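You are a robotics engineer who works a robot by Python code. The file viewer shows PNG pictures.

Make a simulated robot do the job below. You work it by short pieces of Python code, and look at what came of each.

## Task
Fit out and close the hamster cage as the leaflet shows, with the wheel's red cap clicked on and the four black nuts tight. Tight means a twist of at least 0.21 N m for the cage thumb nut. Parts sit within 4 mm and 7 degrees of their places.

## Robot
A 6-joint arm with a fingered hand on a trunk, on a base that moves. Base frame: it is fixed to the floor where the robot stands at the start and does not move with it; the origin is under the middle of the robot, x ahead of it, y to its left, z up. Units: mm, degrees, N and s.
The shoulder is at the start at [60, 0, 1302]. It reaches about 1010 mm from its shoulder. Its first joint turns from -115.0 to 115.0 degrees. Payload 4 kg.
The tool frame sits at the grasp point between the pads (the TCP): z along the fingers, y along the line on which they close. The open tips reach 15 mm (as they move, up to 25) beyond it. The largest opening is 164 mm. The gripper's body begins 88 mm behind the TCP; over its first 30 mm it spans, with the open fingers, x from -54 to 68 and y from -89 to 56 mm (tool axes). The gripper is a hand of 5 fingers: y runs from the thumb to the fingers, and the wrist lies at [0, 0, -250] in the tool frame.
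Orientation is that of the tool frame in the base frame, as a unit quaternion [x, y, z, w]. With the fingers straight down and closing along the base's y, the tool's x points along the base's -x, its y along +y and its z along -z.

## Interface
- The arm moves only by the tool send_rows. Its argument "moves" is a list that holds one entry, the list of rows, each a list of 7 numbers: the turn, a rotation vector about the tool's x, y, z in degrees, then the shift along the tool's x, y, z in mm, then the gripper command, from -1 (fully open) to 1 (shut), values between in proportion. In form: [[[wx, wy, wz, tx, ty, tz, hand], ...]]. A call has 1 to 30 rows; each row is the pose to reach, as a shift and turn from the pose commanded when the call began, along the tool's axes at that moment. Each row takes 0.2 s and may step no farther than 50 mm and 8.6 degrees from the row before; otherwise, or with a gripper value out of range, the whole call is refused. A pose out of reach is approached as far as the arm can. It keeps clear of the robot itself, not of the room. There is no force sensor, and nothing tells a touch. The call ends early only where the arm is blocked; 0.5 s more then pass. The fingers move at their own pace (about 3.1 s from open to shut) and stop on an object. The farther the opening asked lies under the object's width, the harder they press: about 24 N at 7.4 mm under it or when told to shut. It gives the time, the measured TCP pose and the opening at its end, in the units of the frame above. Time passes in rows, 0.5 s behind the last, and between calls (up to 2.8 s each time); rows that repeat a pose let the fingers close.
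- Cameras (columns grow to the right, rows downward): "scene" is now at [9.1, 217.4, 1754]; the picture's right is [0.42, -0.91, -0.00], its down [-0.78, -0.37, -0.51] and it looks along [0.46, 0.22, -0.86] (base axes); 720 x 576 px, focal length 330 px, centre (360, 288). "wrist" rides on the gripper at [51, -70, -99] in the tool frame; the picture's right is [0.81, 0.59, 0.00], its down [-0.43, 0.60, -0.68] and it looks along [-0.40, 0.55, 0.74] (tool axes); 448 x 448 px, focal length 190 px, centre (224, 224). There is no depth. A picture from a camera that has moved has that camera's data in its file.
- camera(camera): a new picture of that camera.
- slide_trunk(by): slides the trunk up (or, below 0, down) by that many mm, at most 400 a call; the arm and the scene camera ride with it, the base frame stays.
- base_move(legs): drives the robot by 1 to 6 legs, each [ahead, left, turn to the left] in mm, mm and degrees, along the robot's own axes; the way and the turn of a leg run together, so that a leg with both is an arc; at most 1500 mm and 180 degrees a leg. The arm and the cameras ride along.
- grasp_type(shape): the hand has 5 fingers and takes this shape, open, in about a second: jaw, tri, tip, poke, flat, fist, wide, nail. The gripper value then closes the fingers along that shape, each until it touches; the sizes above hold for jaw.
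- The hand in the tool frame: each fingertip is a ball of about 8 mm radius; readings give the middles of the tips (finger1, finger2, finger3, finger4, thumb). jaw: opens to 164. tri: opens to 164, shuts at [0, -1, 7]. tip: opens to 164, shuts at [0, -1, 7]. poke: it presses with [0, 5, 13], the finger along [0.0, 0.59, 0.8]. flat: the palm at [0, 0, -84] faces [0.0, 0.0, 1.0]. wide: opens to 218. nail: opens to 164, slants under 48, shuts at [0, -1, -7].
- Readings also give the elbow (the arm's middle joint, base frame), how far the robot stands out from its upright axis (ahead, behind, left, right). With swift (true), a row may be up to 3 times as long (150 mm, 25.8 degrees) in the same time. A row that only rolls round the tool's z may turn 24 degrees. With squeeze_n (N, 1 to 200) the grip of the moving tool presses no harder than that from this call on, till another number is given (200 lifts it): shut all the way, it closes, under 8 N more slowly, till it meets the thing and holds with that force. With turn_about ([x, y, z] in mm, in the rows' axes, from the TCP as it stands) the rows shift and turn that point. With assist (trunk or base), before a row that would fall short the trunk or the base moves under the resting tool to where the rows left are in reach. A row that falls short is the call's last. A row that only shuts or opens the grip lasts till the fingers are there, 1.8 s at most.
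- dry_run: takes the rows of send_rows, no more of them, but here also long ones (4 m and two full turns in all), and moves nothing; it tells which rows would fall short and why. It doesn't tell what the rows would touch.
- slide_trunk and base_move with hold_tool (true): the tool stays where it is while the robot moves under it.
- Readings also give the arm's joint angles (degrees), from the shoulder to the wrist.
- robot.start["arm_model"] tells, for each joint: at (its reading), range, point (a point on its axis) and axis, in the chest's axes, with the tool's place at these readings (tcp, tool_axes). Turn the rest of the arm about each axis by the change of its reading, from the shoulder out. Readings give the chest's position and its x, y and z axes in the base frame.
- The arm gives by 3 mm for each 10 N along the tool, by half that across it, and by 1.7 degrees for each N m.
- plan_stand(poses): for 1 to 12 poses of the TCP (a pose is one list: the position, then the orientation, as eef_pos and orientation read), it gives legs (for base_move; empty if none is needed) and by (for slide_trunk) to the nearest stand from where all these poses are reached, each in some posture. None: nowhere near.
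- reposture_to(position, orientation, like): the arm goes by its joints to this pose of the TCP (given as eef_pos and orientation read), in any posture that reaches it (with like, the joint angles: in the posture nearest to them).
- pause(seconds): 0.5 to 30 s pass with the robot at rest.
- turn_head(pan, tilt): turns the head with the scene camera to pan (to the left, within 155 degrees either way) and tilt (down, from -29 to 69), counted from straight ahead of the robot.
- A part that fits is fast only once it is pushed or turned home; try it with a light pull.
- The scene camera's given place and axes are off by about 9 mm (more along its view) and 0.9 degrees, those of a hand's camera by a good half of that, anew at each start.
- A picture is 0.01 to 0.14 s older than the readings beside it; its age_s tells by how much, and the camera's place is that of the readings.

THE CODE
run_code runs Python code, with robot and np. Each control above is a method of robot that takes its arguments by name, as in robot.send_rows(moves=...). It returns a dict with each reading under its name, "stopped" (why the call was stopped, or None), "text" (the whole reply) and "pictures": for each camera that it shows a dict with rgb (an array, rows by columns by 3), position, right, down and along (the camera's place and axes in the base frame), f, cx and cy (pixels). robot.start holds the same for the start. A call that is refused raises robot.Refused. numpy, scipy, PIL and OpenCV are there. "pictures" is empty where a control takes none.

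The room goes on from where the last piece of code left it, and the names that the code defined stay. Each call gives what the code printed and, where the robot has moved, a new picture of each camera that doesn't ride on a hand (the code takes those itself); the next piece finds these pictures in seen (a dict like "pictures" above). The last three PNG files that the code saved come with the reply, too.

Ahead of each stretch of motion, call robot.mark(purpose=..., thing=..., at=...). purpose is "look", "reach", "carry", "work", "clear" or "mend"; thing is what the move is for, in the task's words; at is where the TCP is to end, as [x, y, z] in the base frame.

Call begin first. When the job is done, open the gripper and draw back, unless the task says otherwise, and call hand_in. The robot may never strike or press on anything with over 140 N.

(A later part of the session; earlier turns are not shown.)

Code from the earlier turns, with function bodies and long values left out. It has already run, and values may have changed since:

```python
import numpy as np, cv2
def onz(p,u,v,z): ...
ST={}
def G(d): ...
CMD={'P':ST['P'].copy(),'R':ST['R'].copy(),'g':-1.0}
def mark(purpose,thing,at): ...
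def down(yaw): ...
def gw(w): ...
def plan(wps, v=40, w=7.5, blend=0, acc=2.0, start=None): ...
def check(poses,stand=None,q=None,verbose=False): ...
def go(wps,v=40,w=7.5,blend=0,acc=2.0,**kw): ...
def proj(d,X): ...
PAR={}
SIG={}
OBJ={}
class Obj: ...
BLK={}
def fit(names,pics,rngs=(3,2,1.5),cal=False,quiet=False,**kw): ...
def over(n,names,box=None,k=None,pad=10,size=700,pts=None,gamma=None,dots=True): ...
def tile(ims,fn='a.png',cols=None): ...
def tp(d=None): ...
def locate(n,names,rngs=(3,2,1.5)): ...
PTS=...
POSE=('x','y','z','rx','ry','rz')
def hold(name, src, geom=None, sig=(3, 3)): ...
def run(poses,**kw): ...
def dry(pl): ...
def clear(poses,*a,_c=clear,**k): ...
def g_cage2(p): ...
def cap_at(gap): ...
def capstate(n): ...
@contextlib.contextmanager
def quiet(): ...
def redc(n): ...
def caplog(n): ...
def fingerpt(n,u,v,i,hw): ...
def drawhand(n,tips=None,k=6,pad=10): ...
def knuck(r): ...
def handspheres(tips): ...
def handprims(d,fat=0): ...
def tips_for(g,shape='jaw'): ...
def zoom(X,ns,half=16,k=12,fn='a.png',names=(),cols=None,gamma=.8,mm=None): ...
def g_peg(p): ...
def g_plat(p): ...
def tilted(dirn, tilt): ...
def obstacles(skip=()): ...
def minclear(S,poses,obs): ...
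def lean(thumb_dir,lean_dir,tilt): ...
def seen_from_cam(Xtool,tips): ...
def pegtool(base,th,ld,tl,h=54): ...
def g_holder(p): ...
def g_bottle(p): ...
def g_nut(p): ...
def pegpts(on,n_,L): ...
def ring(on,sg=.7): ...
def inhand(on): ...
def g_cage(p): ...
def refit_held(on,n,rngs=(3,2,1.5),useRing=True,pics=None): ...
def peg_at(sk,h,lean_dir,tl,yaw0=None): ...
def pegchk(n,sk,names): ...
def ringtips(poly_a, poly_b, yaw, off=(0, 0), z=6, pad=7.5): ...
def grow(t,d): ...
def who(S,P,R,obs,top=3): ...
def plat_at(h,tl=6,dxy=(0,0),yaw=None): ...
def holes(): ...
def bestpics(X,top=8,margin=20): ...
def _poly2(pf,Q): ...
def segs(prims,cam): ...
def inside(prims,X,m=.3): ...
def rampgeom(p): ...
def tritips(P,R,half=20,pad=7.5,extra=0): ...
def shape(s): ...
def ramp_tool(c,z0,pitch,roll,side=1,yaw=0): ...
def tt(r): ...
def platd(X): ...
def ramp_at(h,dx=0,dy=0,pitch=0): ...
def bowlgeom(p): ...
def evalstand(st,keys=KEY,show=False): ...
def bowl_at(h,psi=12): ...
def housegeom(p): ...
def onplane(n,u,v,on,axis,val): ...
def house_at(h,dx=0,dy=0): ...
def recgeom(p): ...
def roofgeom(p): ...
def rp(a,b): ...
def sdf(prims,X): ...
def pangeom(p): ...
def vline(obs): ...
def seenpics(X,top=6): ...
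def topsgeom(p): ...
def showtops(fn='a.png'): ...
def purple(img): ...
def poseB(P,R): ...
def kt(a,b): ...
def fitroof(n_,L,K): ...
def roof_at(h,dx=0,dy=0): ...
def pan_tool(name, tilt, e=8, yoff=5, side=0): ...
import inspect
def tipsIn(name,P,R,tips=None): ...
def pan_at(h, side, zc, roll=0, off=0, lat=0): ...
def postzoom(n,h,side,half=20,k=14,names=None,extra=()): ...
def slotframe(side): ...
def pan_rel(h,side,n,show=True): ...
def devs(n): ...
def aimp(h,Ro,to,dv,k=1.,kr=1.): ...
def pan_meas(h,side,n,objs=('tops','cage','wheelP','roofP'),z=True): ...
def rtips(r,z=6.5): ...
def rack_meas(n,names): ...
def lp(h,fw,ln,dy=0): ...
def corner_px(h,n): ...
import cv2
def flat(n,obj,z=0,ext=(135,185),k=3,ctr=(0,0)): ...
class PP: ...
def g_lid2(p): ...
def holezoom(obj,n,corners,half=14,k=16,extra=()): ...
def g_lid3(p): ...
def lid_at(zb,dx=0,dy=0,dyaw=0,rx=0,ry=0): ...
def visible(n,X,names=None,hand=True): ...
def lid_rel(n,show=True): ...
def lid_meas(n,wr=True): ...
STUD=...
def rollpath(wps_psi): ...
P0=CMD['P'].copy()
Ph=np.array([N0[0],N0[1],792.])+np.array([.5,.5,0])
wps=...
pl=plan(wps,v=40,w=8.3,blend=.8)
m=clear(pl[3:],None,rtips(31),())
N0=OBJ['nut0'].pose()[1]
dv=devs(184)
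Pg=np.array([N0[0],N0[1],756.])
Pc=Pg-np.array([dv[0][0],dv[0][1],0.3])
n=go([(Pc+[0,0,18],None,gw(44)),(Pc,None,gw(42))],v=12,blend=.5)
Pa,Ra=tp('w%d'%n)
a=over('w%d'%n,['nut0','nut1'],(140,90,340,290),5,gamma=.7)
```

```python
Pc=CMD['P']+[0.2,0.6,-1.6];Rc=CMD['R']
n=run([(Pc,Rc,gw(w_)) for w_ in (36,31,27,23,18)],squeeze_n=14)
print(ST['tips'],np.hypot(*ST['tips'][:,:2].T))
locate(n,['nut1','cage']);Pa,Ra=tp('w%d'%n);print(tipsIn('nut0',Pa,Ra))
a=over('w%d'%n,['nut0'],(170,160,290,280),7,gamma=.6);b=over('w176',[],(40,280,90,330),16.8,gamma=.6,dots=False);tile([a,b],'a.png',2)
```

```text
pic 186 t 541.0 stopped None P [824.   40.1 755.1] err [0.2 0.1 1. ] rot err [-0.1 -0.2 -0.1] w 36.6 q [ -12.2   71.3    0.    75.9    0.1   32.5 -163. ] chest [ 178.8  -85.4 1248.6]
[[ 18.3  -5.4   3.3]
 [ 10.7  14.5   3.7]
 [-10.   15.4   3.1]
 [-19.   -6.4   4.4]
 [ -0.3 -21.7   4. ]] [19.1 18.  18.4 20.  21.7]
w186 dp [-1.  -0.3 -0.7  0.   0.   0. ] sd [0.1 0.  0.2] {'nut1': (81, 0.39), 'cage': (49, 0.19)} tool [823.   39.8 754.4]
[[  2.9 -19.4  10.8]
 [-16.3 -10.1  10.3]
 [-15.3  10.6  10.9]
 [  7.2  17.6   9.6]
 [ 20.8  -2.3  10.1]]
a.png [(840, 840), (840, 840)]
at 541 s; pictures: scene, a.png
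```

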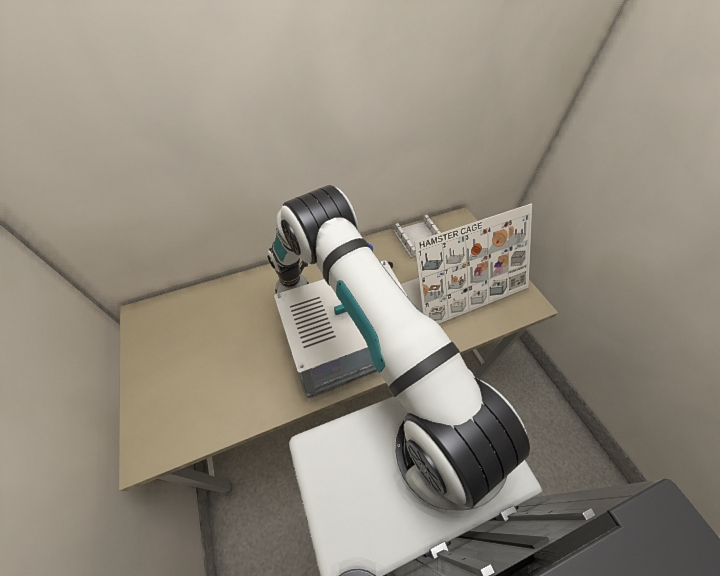

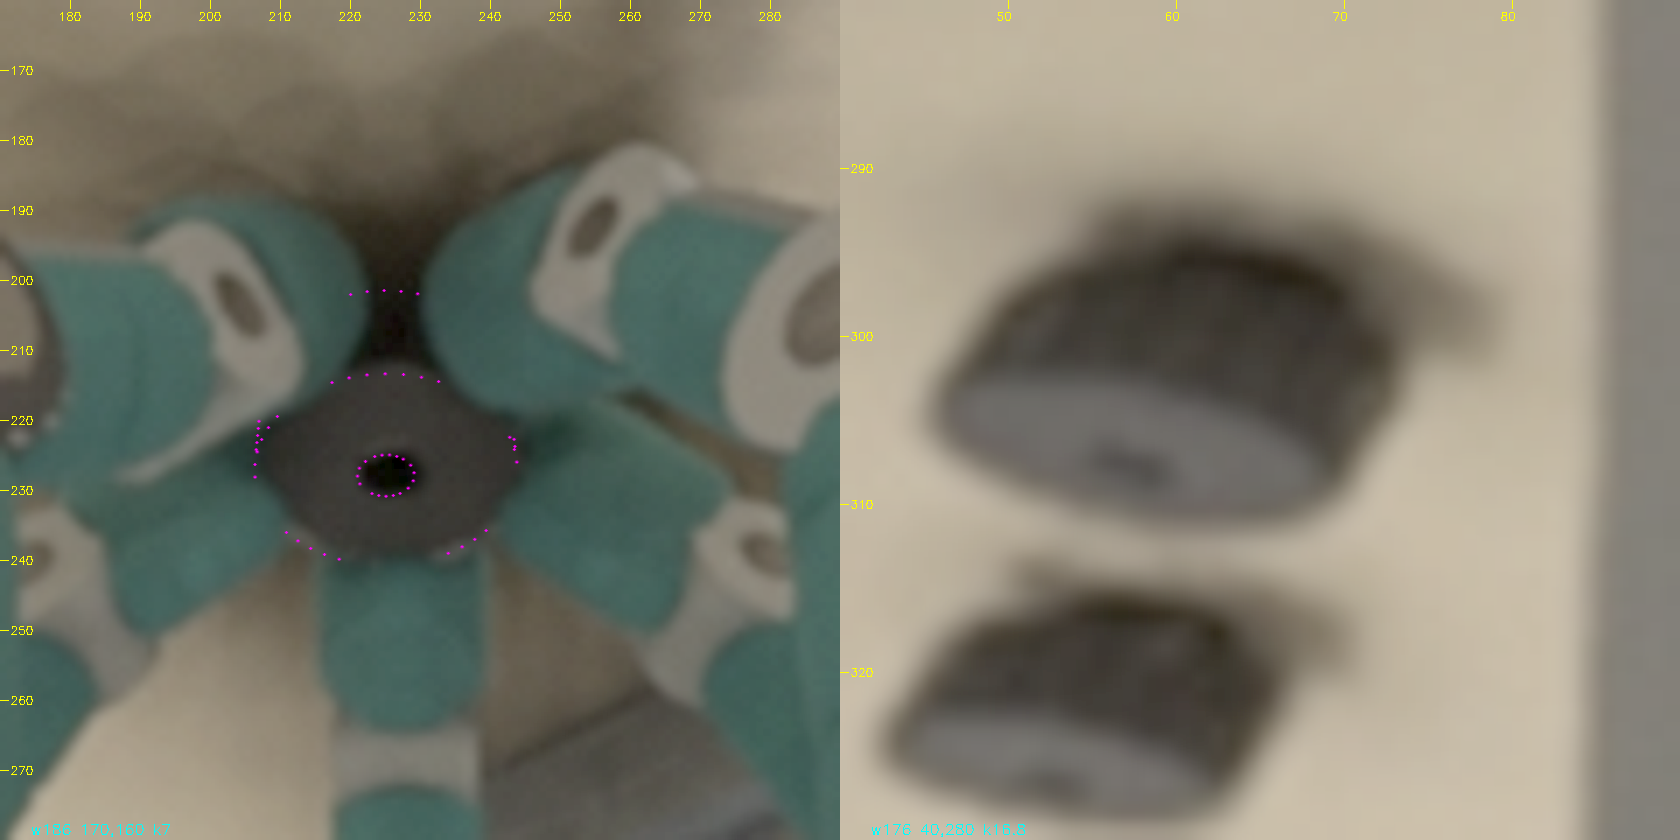

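```python
def g_nuttop(p): return [('scyl',(0,0,0),(0,0,p.h),p.r),('circ',(0,0,p.h),(0,0,1),p.r),('circ',(0,0,p.h),(0,0,1),p.hole)]
def holecen(n,u0,half=8):
    im=G('w%d'%n)['rgb'].astype(float).mean(2);u,v=int(round(u0[0])),int(round(u0[1]));c=im[v-6:v+7,u-half:u+half+1]
    bg=np.median(np.r_[c[0],c[-1],c[:,0],c[:,-1]]);w=np.clip((bg-c)/(bg-c.min())-.25,0,.5)
    yy,xx=np.mgrid[v-6:v+7,u-half:u+half+1];return np.array([(w*xx).sum(),(w*yy).sum()])/w.sum()
def nut_hold(name,src,n):
    hold(name,src);OBJ[name].geom=g_nuttop
    for k in ('z','rx','ry','rz'): SIG[name+'.'+k]=.25 if k=='z' else 0
    fit([name],['w%d'%n],(2,1.5,1.2),only=POSE);inhand(name)
    t=ST['tips'];A=np.c_[2*t[:,:2],np.ones(5)];c=np.linalg.lstsq(A,(t[:,:2]**2).sum(1),rcond=None)[0];print('tips circle',c[:2],np.sqrt(c[2]+c[0]**2+c[1]**2))
nut_hold('hn0','nut0',186)
print(holecen(186,(225,227)),proj('w186',OBJ['hn0'].W([0,0,PAR['nut0.h']],G('w186'))))
def nut_tool(h,stud,zb,psi):
    R=down(psi);t=np.array([PAR[h+'.x'],PAR[h+'.y'],PAR[h+'.z']]);return np.array([STUD[stud][0],STUD[stud][1],zb])-R@t,R
Ph,Rh=nut_tool('hn0','BL',956,180);print(Ph)
P0=CMD['P'].copy()
wps=[(P0+[1,0,20],None,None,.5),([834,41,855],None,None),([837,42,930],None,None),([822,52,988],Rh,None),(Ph+[12,-4,18],None,None,.8),(Ph+[0,.5,-.5],None,None,.35)]
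pl=plan(wps,v=38,w=8,blend=.8);check(pl)
m=clear(pl,'hn0',ST['tips'],('nut0',))
```

```text
hn0 {'x': '0.24+-0.30', 'y': '-0.85+-0.32', 'z': '14.05+-0.25', 'h': np.float64(14.07), 'r': np.float64(13.82)}
hn0     {'w186': (14, 0.5)}
hn0 world origin [823.9  39.4 740.4] axis [ 0. -0.  1.] tilt from vertical nan | in tool [ 0.2 -0.8 14.1] axis [ 0. -0. -1.] tilt 0.2
tips circle [-0.4 -1.8] 19.50570140787594
[225.6 227.3] [226.2 227.3]
[745.2  83.  970.1]
13 rows; max err 0.0 qmin [ -18.5   37.2   75.6   -0.    33.2 -165.8] qmax [ -12.1   71.3  102.4    0.    47.3 -161.6] max step 4.957484547063842 end [ -18.5   37.7  102.4    0.    39.9 -161.6]
clear: table/f4 5.9@0, table/th 6.3@0, table/f2 6.6@0, table/f1 7.0@0, table/f3 7.2@0, lidP/palm 13.5@2, tops/f2 17.7@12, tops/f1 17.9@12, table/held 18.3@0, tops/f4 18.8@12, L1P/k2 18.9@0, tops/f3 19.0@12, tops/th 19.3@12, lidP/k2 19.4@4.5
at 541 s; pictures: none, as the robot has not moved
```

```python
def nut_refit(h,n):
    u=proj('w%d'%n,OBJ[h].W([0,0,PAR['nut0.h']],G('w%d'%n)));c=holecen(n,u);c=holecen(n,c)
    PTS.append((h,np.array([0,0,PAR['nut0.h']]),'w%d'%n,c[0],c[1],.15))
    try: fit([h],['w%d'%n],(1.5,1.2),only=POSE,quiet=True)
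    finally: PTS.pop()
    print('hole px',c,'in tool',[round(PAR[h+'.'+k],2) for k in 'xyz'])
nut_refit('hn0',186)
if dry(pl):
    mark('carry','first black nut',[STUD['BL'][0],STUD['BL'][1],952])
    n=run(pl)
    print(ST['tips'])
    nut_refit('hn0',n)
    locate(n,['lidP','tops'])
    def nut_rel(h,stud,n):
        X=OBJ[h].W([0,0,0],G('w%d'%n));print('nut bottom - stud top',X-STUD[stud],'z',round(X[2],1));return X-STUD[stud]
    nut_rel('hn0','BL',n)
    a=over('w%d'%n,['hn0','lidP','tops'],(0,0,448,400),2.2,gamma=.9);b=over('w%d'%n,['hn0','tops'],(180,165,270,255),9,gamma=.6);tile([a,b],'a.png',2)
```

```text
hole px [225.6 227.3] in tool [np.float64(-0.07), np.float64(-1.08), np.float64(14.05)]
dry: ['every row is in reach']
pic 187 t 544.1 stopped None P [745.1  83.2 969.2] err [-0.2 -0.3 -0.4] rot err [-0.1  0.2  0. ] w 17.5 q [ -18.4   37.4    0.   102.5    0.1   40.1 -161.8] chest [ 176.4  -83.9 1249.8]
[[ 14.   -5.4   5.6]
 [  8.8  10.5   5.5]
 [ -8.6  13.    6. ]
 [-14.1  -4.6   6.1]
 [  0.3 -15.3   6.1]]
hole px [227.3 230.7] in tool [np.float64(-1.14), np.float64(2.45), np.float64(14.02)]
w187 dp [-0.3  0.3 -0.6  0.1  0.   0. ] sd [0.2 0.2 0.2] {'lidP': (232, 0.22)} tool [744.8  83.5 968.6]
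nut bottom - stud top [-3.8  1.9  6.7] z 954.6
a.png [(985, 880), (810, 810)]
at 544 s; pictures: scene, a.png
```

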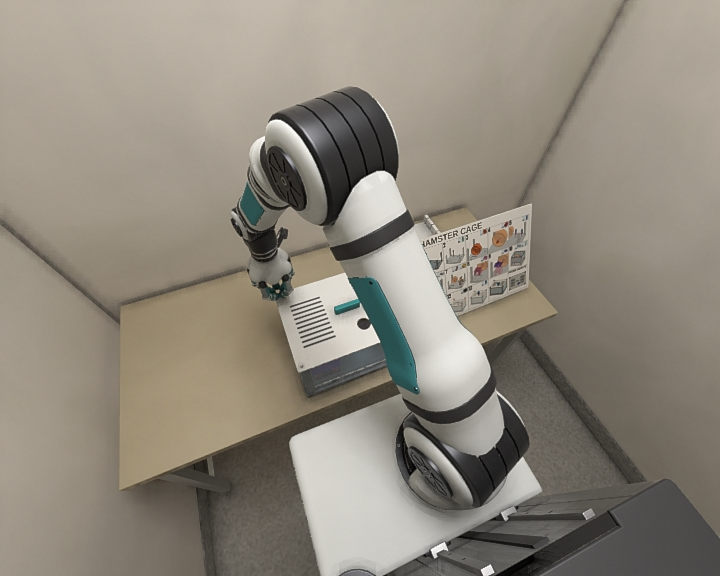

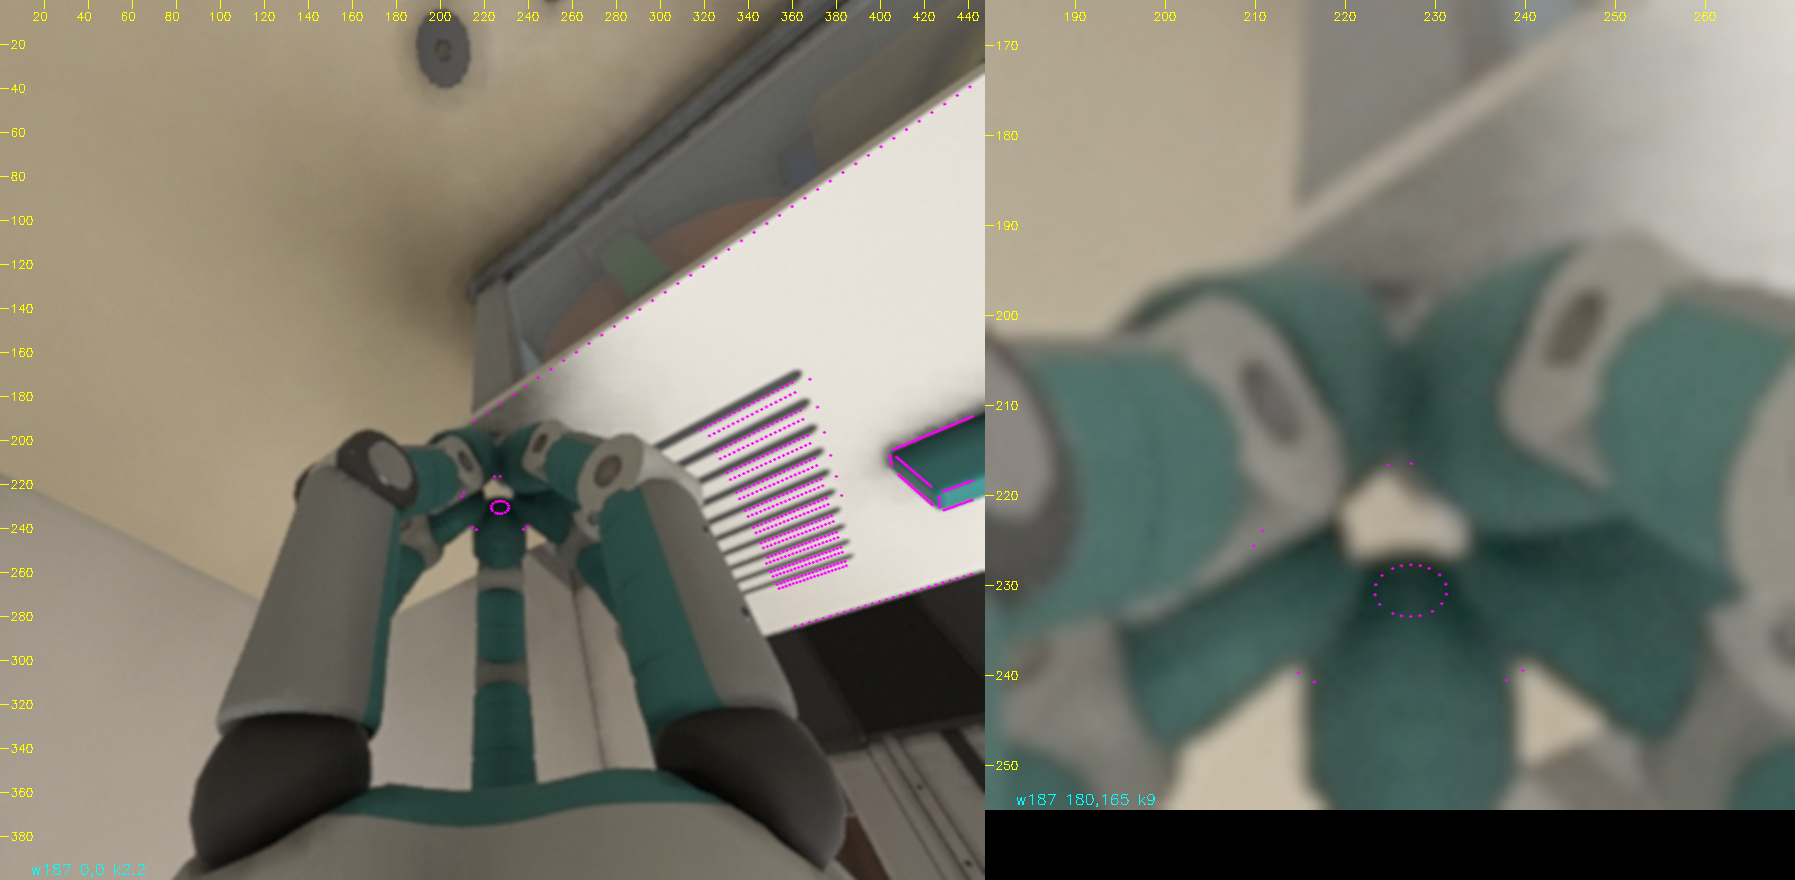

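```python
print(proj('w187',np.array([823.9,40.5,754.4])),proj('w187',np.array([848.9,-32.7,754.4])))
print(onz('w187',202,24,754.4),onz('w187',250,-2,754.4))
a=over('w187',[],(160,0,290,70),8,gamma=.8,dots=False);b=over('s187',[],(200,200,440,420),4.4,gamma=.9,dots=False);tile([a,b],'a.png',2)
```

```text
[214.   58.7] [254.4 -23.3]
[855.6  32.7 754.4] [839.4 -21.6 754.4]
a.png [(1040, 560), (1056, 968)]
at 544 s; pictures: none, as the robot has not moved
```

View /workdir/runs/start0/a.png

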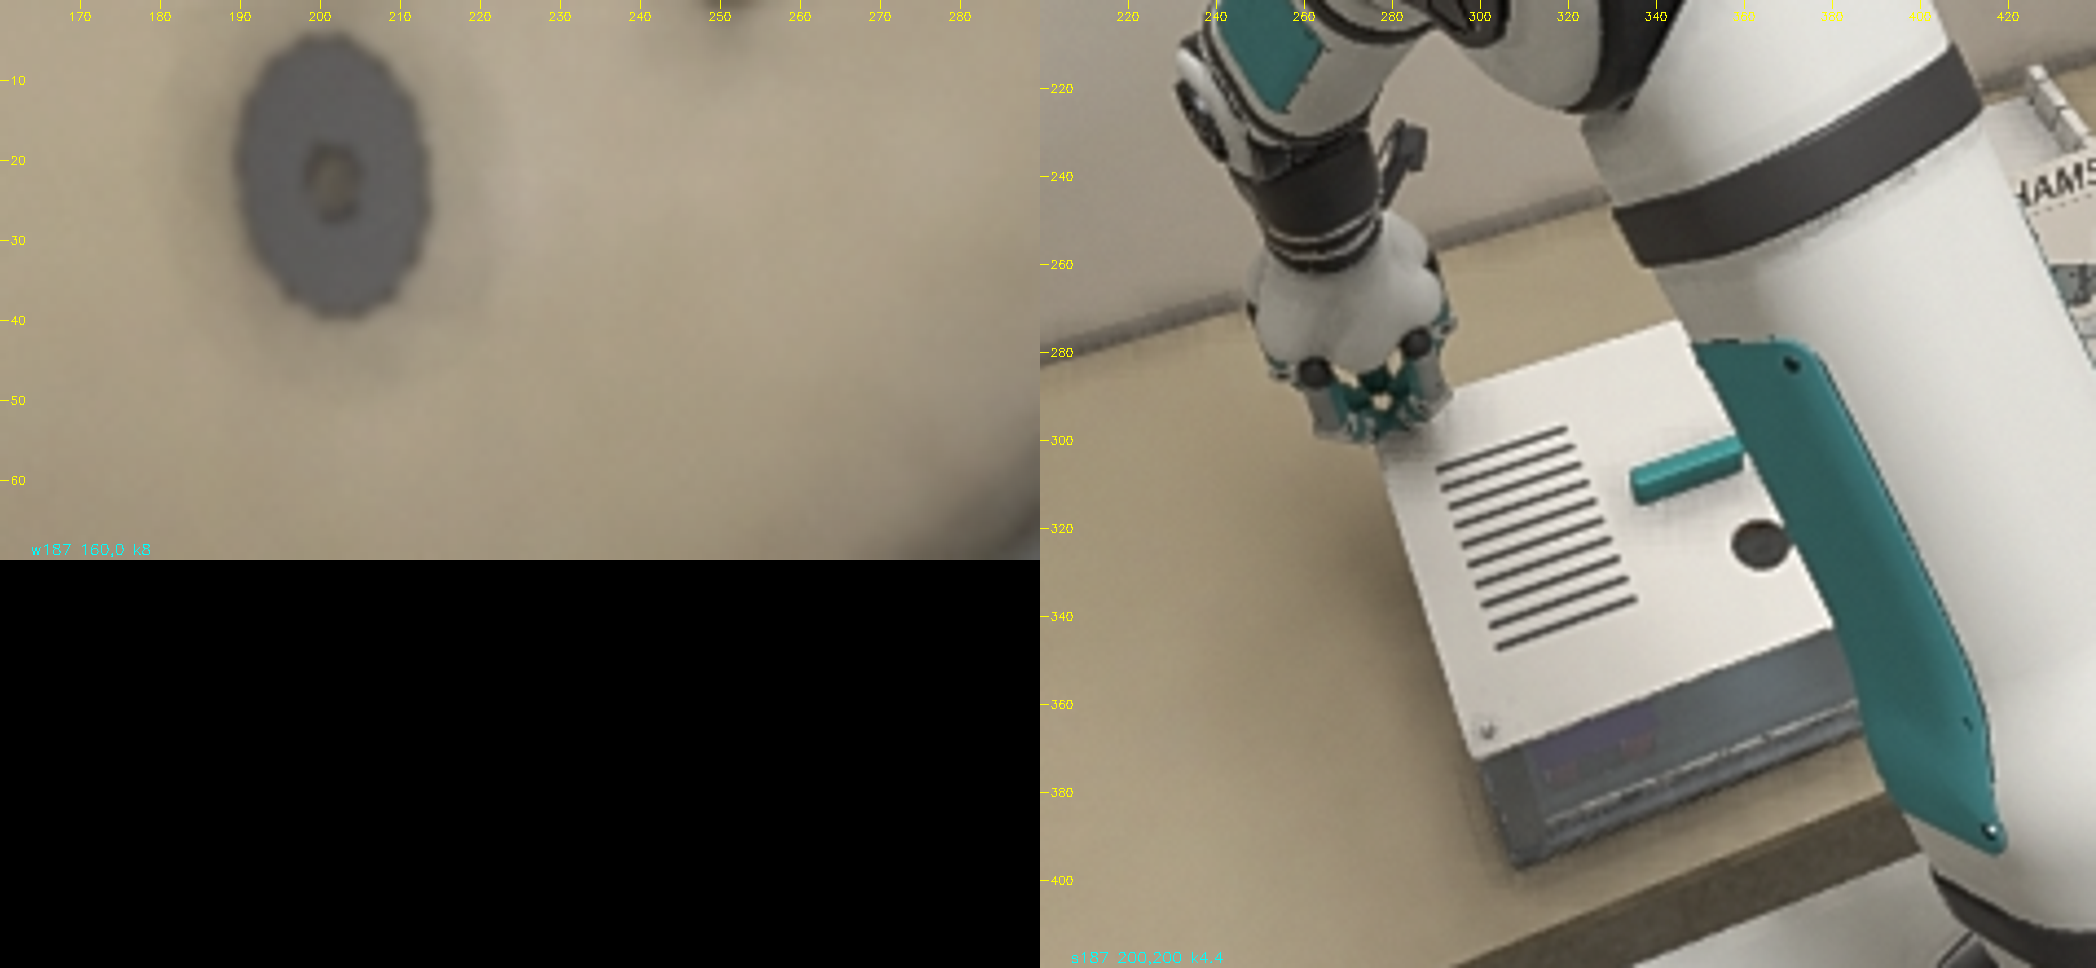

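```python
OBJ['hn0'].pics=[186,186]
OBJ['nut0'].pics=[0,185]
Obj('nut0b',g_nut,dict(x=(855.6,3),y=(32.7,3),z='nut0.z',h='nut0.h',r='nut0.r',hole='nut0.hole'),pics=[187,999])
fit(['nut0b'],['w187'],(3,2,1.5),only=['x','y'])
N0=OBJ['nut0b'].pose()[1]
P0=CMD['P'].copy();Ph=np.array([N0[0],N0[1],790.])
wps=rollpath([([790,64,980],177,gw(30)),([850,36,945],175,gw(44)),(Ph+[0,0,25],175,None,.9),(Ph,175,None,.5)])
pl=plan(wps,v=40,w=8.3,blend=.8);check(pl)
m=clear(pl,None,rtips(24),())
if m>6 and dry(pl):
    mark('mend','first black nut',[N0[0],N0[1],754])
    n=run(pl)
    locate(n,['cage','nut1'])
    fit(['nut0b'],['w%d'%n],(3,2,1.5),only=['x','y'])
    a=over('w%d'%n,['nut0b','cage','nut1'],(130,50,380,300),4,gamma=.7);b=over('w%d'%n,[],(195,160,260,225),15,gamma=.5,dots=False);tile([a,b],'a.png',2)
```

```text
Traceback (most recent call last):
  File "code315", line 4, in <module>
    fit(['nut0b'],['w187'],(3,2,1.5),only=['x','y'])
    ~~~^^^^^^^^^^^^^^^^^^^^^^^^^^^^^^^^^^^^^^^^^^^^^
KeyError: 'nut0.z'
at 544 s; pictures: none, as the robot has not moved
```

```python
print(OBJ['nut0'].keys)
k0=OBJ['nut0'].keys
Obj('nut0b',g_nut,dict(x=(855.6,3),y=(32.7,3),z=k0['z'],h=k0['h'],r=k0['r'],hole=k0['hole']),pics=[187,999])
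PAR[k0['z']]=740.1
fit(['nut0b'],['w187'],(3,2,1.5),only=['x','y'])
N0=OBJ['nut0b'].pose()[1]
P0=CMD['P'].copy();Ph=np.array([N0[0],N0[1],790.])
wps=rollpath([([790,64,980],177,gw(30)),([850,36,945],175,gw(44)),(Ph+[0,0,25],175,None,.9),(Ph,175,None,.5)])
pl=plan(wps,v=40,w=8.3,blend=.8);check(pl)
m=clear(pl,None,rtips(24),())
if m>5 and dry(pl):
    mark('mend','first black nut',[N0[0],N0[1],754])
    n=run(pl)
    locate(n,['cage','nut1'])
    fit(['nut0b'],['w%d'%n],(3,2,1.5),only=['x','y'])
    a=over('w%d'%n,['nut0b','cage','nut1'],(130,50,380,300),4,gamma=.7);b=over('w%d'%n,[],(195,160,260,225),15,gamma=.5,dots=False);tile([a,b],'a.png',2)
```

```text
{'x': 'nut0.x', 'y': 'nut0.y', 'z': 'table.z', 'rx': 'nut0.rx', 'ry': 'nut0.ry', 'rz': 'nut0.rz', 'h': 'nut0.h', 'r': 'nut0.r', 'hole': 'nut0.hole'}
nut0b {'x': '856.75+-0.13', 'y': '32.48+-0.12', 'z': 740.1, 'h': np.float64(14.07), 'r': np.float64(13.82)}
nut0b     {'w187': (42, 0.26)}
10 rows; max err 0.0 qmin [ -17.6   38.7   69.5   -0.    39.4 -164.4] qmax [ -10.7   71.1  100.5    0.    46.7 -161.9] max step 6.7965131411531985 end [ -10.7   71.1   69.5   -0.    39.4 -164.4]
clear: tops/f3 11.9@0.5, tops/f2 18.7@0, lidP/f2 20.9@0, lidP/f3 20.9@0, lidP/f1 21.1@0, tops/f4 22.2@0, lidP/f4 22.6@0, nut0b/f1 23.9@9, nut0b/f2 23.9@9, nut0b/f3 23.9@9, nut0b/f4 23.9@9, nut0b/th 23.9@9
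dry: ['every row is in reach']
pic 188 t 546.5 stopped None P [854.8  32.1 792. ] err [-2.  -0.3  2. ] rot err [-0.   0.1  0.1] w 45.4 q [ -10.9   69.8    0.    71.4    0.2   38.8 -164.5] chest [ 178.2  -83.6 1249.5]
w188 dp [-0.9  0.  -0.6  0.  -0.   0. ] sd [0.2 0.1 0.3] {'cage': (61, 0.09), 'nut1': (42, 0.29)} tool [853.8  32.2 791.4]
nut0b {'x': '857.41+-0.17', 'y': '31.34+-0.17', 'z': 740.1, 'h': np.float64(14.07), 'r': np.float64(13.82)}
nut0b     {'w188': (34, 0.69)}
a.png [(1000, 1000), (975, 975)]
at 546 s; pictures: scene, a.png
```

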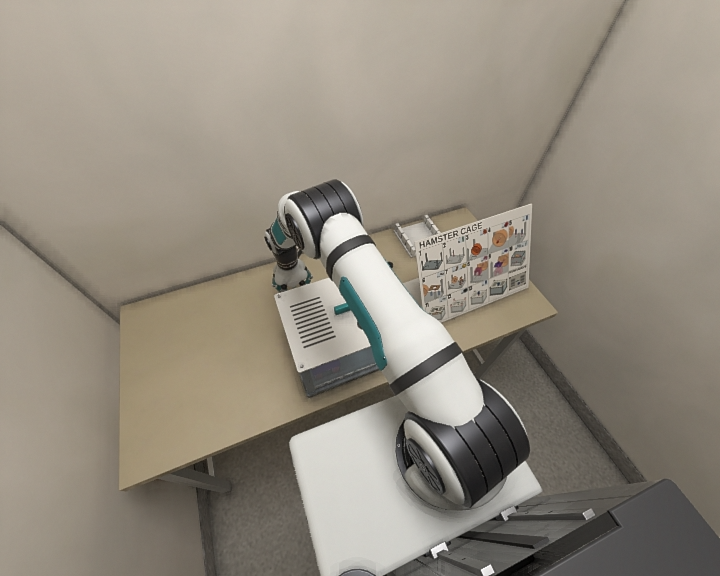

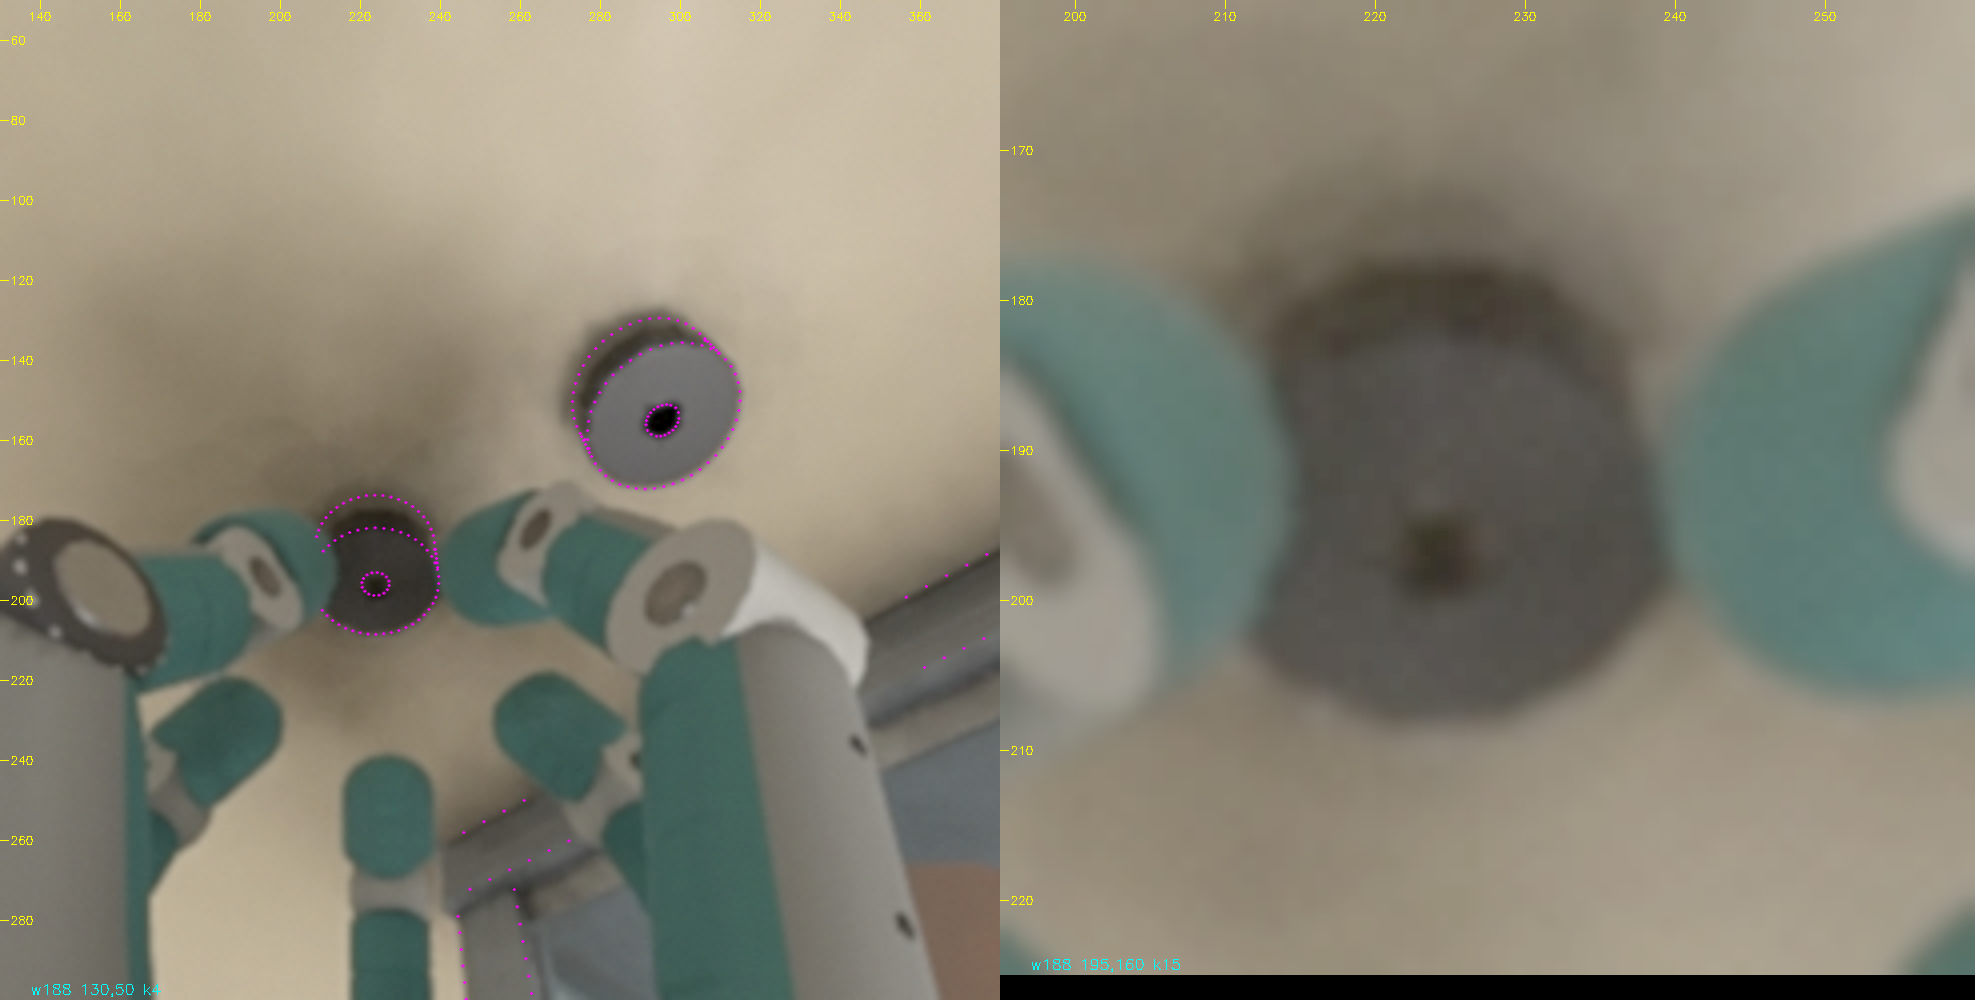

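```python
def enh(n,box,k,lo=0,hi=90):
    im=G(n)['rgb'][box[1]:box[3],box[0]:box[2]].astype(np.float32);im=cv2.GaussianBlur(im,(0,0),.5)
    im=cv2.resize(np.clip((im-lo)/(hi-lo),0,1)*255,None,fx=k,fy=k,interpolation=cv2.INTER_CUBIC);return np.clip(im,0,255).astype(np.uint8)
ims=[enh('w184',(203,168,251,216),12,0,70),enh('w188',(200,167,248,215),12,10,75),enh('w187',(178,0,226,48),12,50,120),enh('w188',(270,126,318,174),12,0,140),enh('w176',(40,285,88,333),12,0,110),enh('w185',(201,196,249,244),12,0,70)]
tile(ims,'b.png',3)
print(G('w188')['rgb'][186:208,224].mean(1).round(),G('w184')['rgb'][186:210,227].mean(1).round())
```

```text
b.png [(576, 576), (576, 576), (576, 576), (576, 576), (576, 576), (576, 576)]
[27. 27. 29. 29. 26. 28. 28. 29. 19. 12. 12. 10. 11. 16. 25. 30. 29. 29. 28. 30. 31. 35.] [26. 26. 24. 26. 23. 24. 22. 22. 17.  6.  1.  0.  2.  4. 13. 22. 24. 25. 26. 25. 24. 25. 37. 54.]
at 546 s; pictures: b.png
```

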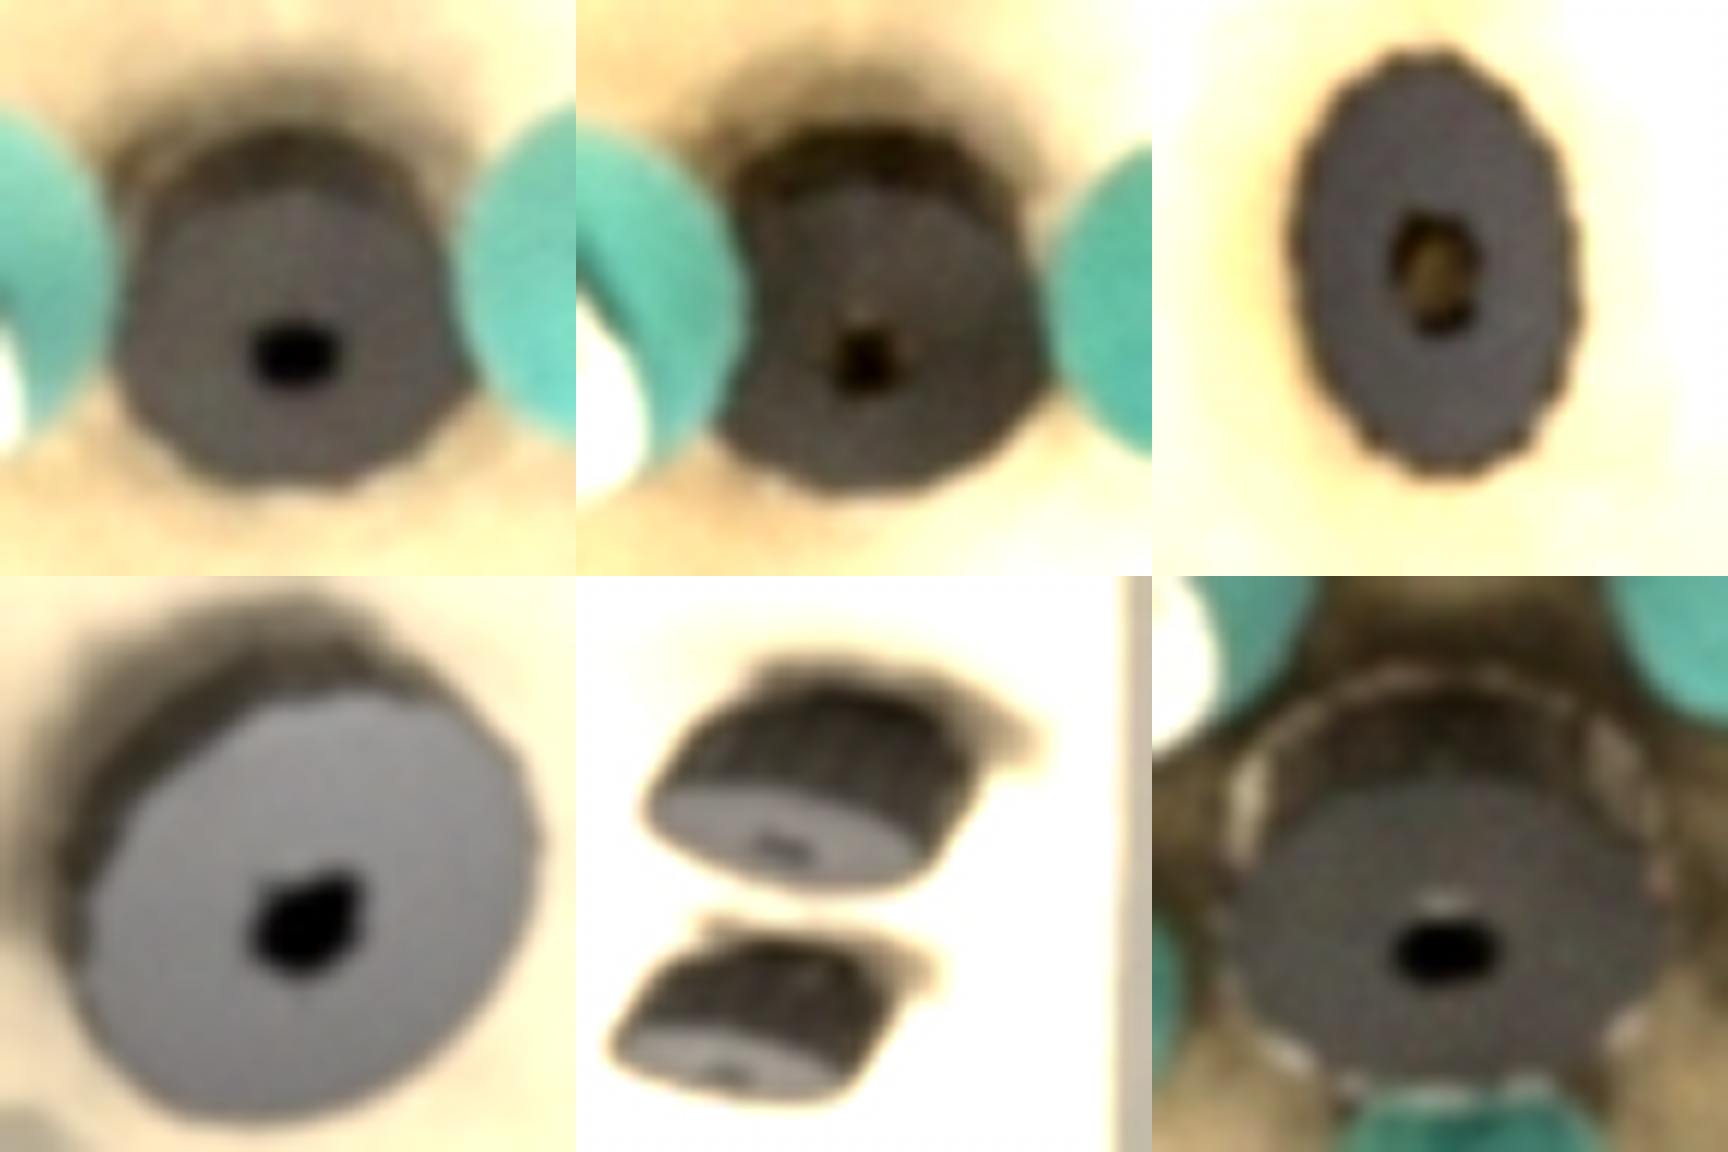

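```python
def g_nut2(p): return [('scyl',(0,0,4),(0,0,p.h),p.r),('circ',(0,0,p.h),(0,0,1),p.r),('circ',(0,0,p.h),(0,0,1),p.hole),('scyl',(0,0,0),(0,0,4),7)]
for nm in ('nut0b','nut1','nut2','nut3'):
    OBJ[nm].geom=g_nut2
    for key in [k for k in BLK if k[0]==nm]: BLK.pop(key)
fit(['nut0b'],['w188'],(2,1.5,1.2),only=['x','y'])
N0=OBJ['nut0b'].pose()[1];dv=devs(188);print(N0,dv[0],np.degrees(dv[1]))
Pg=np.array([N0[0],N0[1],754.6]);Pc=Pg-np.array([dv[0][0]*.7,dv[0][1],0.5])
n=go([(Pc+[0,0,18],None,gw(43)),(Pc,None,gw(40))],v=11,blend=.5)
locate(n,['nut1','cage']);fit(['nut0b'],['w%d'%n],(2,1.5,1.2),only=['x','y']);Pa,Ra=tp('w%d'%n);print(Pa-Pg);print(ST['tips']);print(tipsIn('nut0b',Pa,Ra))
a=over('w%d'%n,['nut0b','nut1'],(140,110,340,290),5,gamma=.6);tile([a],'a.png')
```

```text
nut0b {'x': '857.35+-0.17', 'y': '31.15+-0.17', 'z': 740.1, 'h': np.float64(14.07), 'r': np.float64(13.82)}
nut0b     {'w188': (20, 0.29)}
[857.3  31.2 740.1] [-2.9 -0.3  1.4] [-0.   0.1  0.1]
pic 189 t 548.1 stopped None P [858.9  30.1 755.2] err [-0.4 -1.3  1.1] rot err [-0.   0.1  0.1] w 38.8 q [ -10.7   75.4    0.    66.3    0.2   38.3 -164.8] chest [ 178.2  -83.6 1249.5]
w189 dp [-0.2  0.5 -0.  -0.   0.   0. ] sd [0.2 0.1 0.3] {'nut1': (16, 0.18), 'cage': (53, 0.12)} tool [858.7  30.7 755.2]
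nut0b {'x': '859.60+-0.23', 'y': '30.03+-0.20', 'z': 740.1, 'h': np.float64(14.07), 'r': np.float64(13.82)}
nut0b     {'w189': (26, 0.42)}
[ 1.3 -0.5  0.6]
[[ 24.9  -7.7   5.8]
 [ 15.7  21.1   5.8]
 [-15.9  20.2   5.5]
 [-25.2  -8.4   6.4]
 [  0.5 -27.2   5.7]]
[[  4.6 -24.8   9.3]
 [-23.3 -13.2   9.3]
 [-19.7  18.2   9.6]
 [  9.6  25.    8.6]
 [ 26.1  -2.2   9.3]]
a.png [(1000, 900)]
at 548 s; pictures: scene, a.png
```

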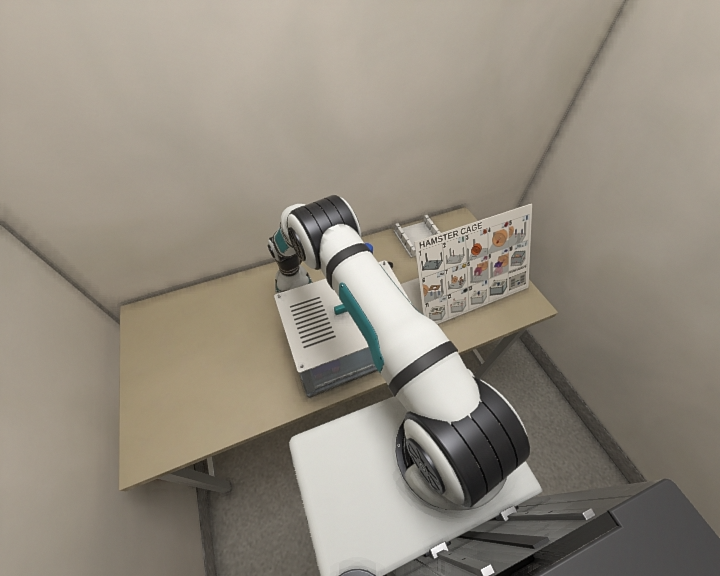

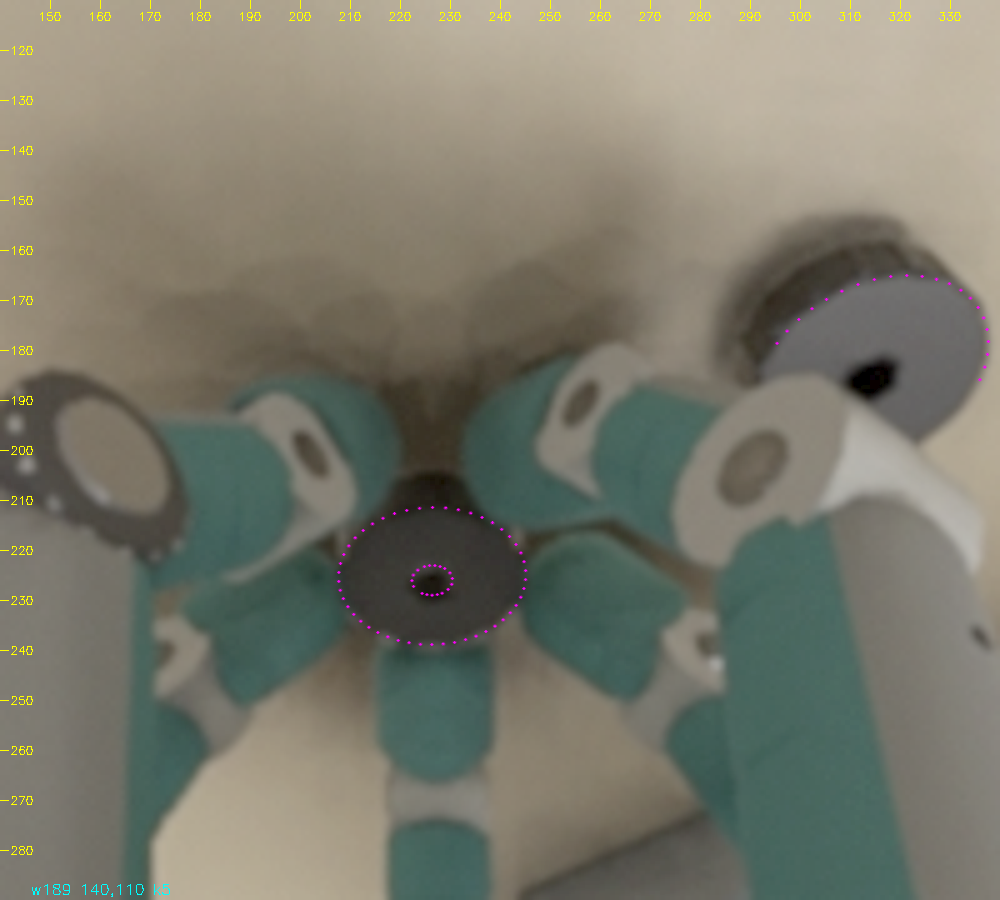

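```python
Pc=CMD['P'];Rc=CMD['R']
n=run([(Pc,Rc,gw(w_)) for w_ in (33,27,18)],squeeze_n=5)
print(ST['tips'],np.hypot(*ST['tips'][:,:2].T))
print(holecen(189,(226,226)),holecen(n,(226,226)))
ims=[over('w%d'%k,[],(180,170,275,265),8,gamma=.55,dots=False) for k in (186,n)];tile(ims,'a.png',2)
```

```text
pic 190 t 549.3 stopped None P [859.   30.1 755.1] err [-0.4 -1.3  1. ] rot err [-0.   0.1  0.1] w 32.8 q [ -10.7   75.4    0.    66.3    0.2   38.3 -164.7] chest [ 178.3  -83.5 1249.5]
[[ 19.4  -5.5   5.3]
 [ 11.9  17.5   3.2]
 [-12.1  16.5   4. ]
 [-18.5  -6.6   5. ]
 [ -0.1 -21.2   5.2]] [20.2 21.2 20.5 19.6 21.2]
[225.8 227.1] [226.3 227.6]
a.png [(760, 760), (760, 760)]
at 549 s; pictures: scene, a.png
```

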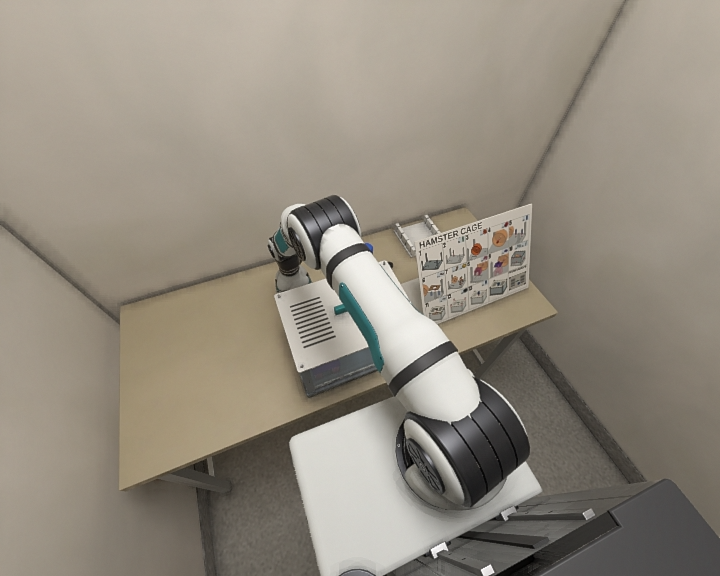

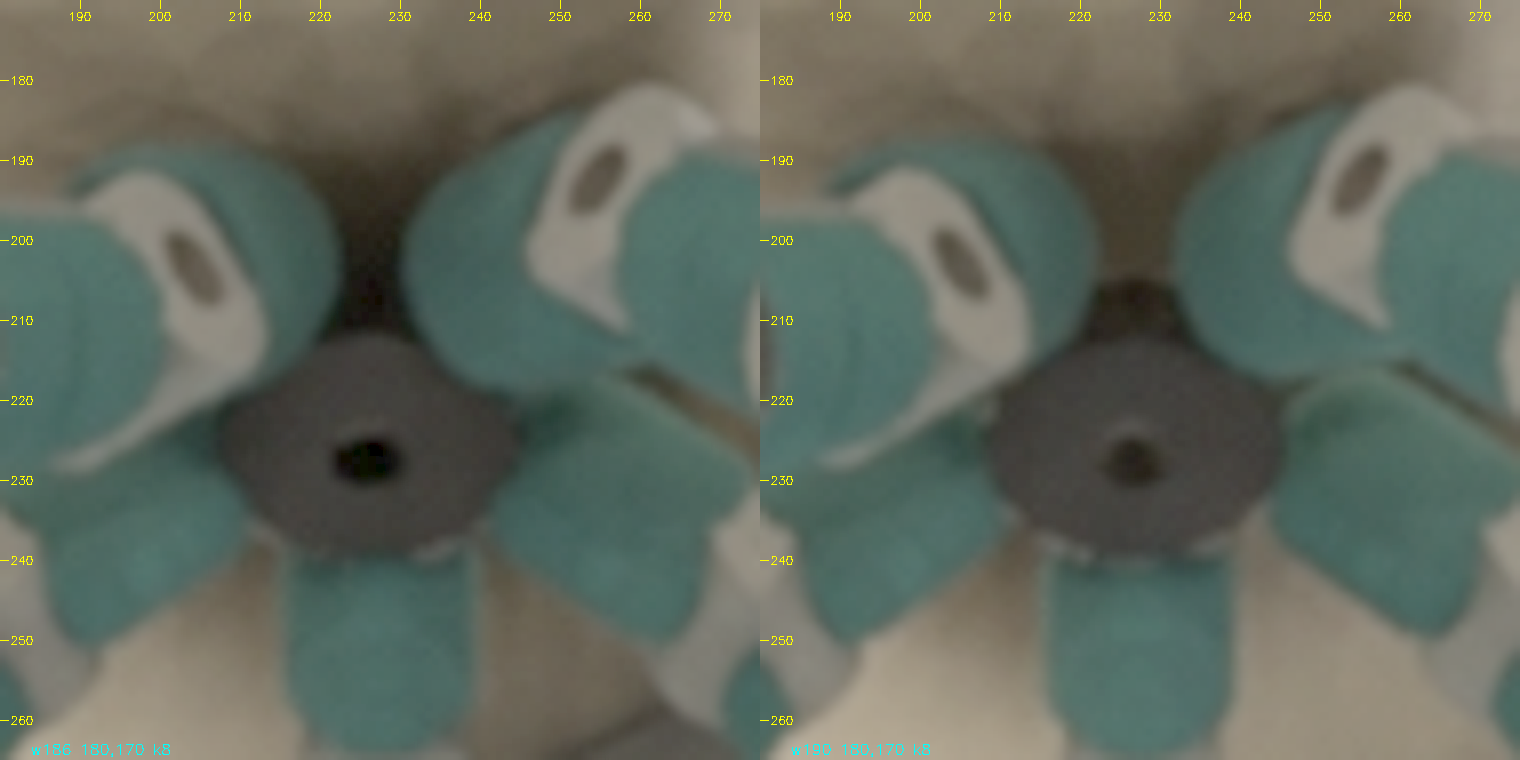

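```python
n=go([(CMD['P']+[0,0,9],None,None)],v=4,acc=1)
print(ST['tips'],np.hypot(*ST['tips'][:,:2].T))
print(holecen(n,(226,226)))
ims=[over('w%d'%k,[],(180,170,275,265),8,gamma=.55,dots=False) for k in (190,n)];tile(ims,'a.png',2)
```

```text
pic 191 t 550.4 stopped None P [859.8  31.5 763.4] err [0.4 0.1 0.3] rot err [-0.1  0.   0.1] w 33.8 q [ -10.8   74.4    0.    67.     0.1   38.5 -164.6] chest [ 178.3  -83.5 1249.5]
[[ 19.4  -5.5   5.3]
 [ 12.4  16.6   3.1]
 [-12.1  16.5   4. ]
 [-19.6  -5.9   3.4]
 [ -0.1 -21.2   5.2]] [20.2 20.7 20.5 20.5 21.2]
[226.7 227.6]
a.png [(760, 760), (760, 760)]
at 550 s; pictures: scene, a.png
```

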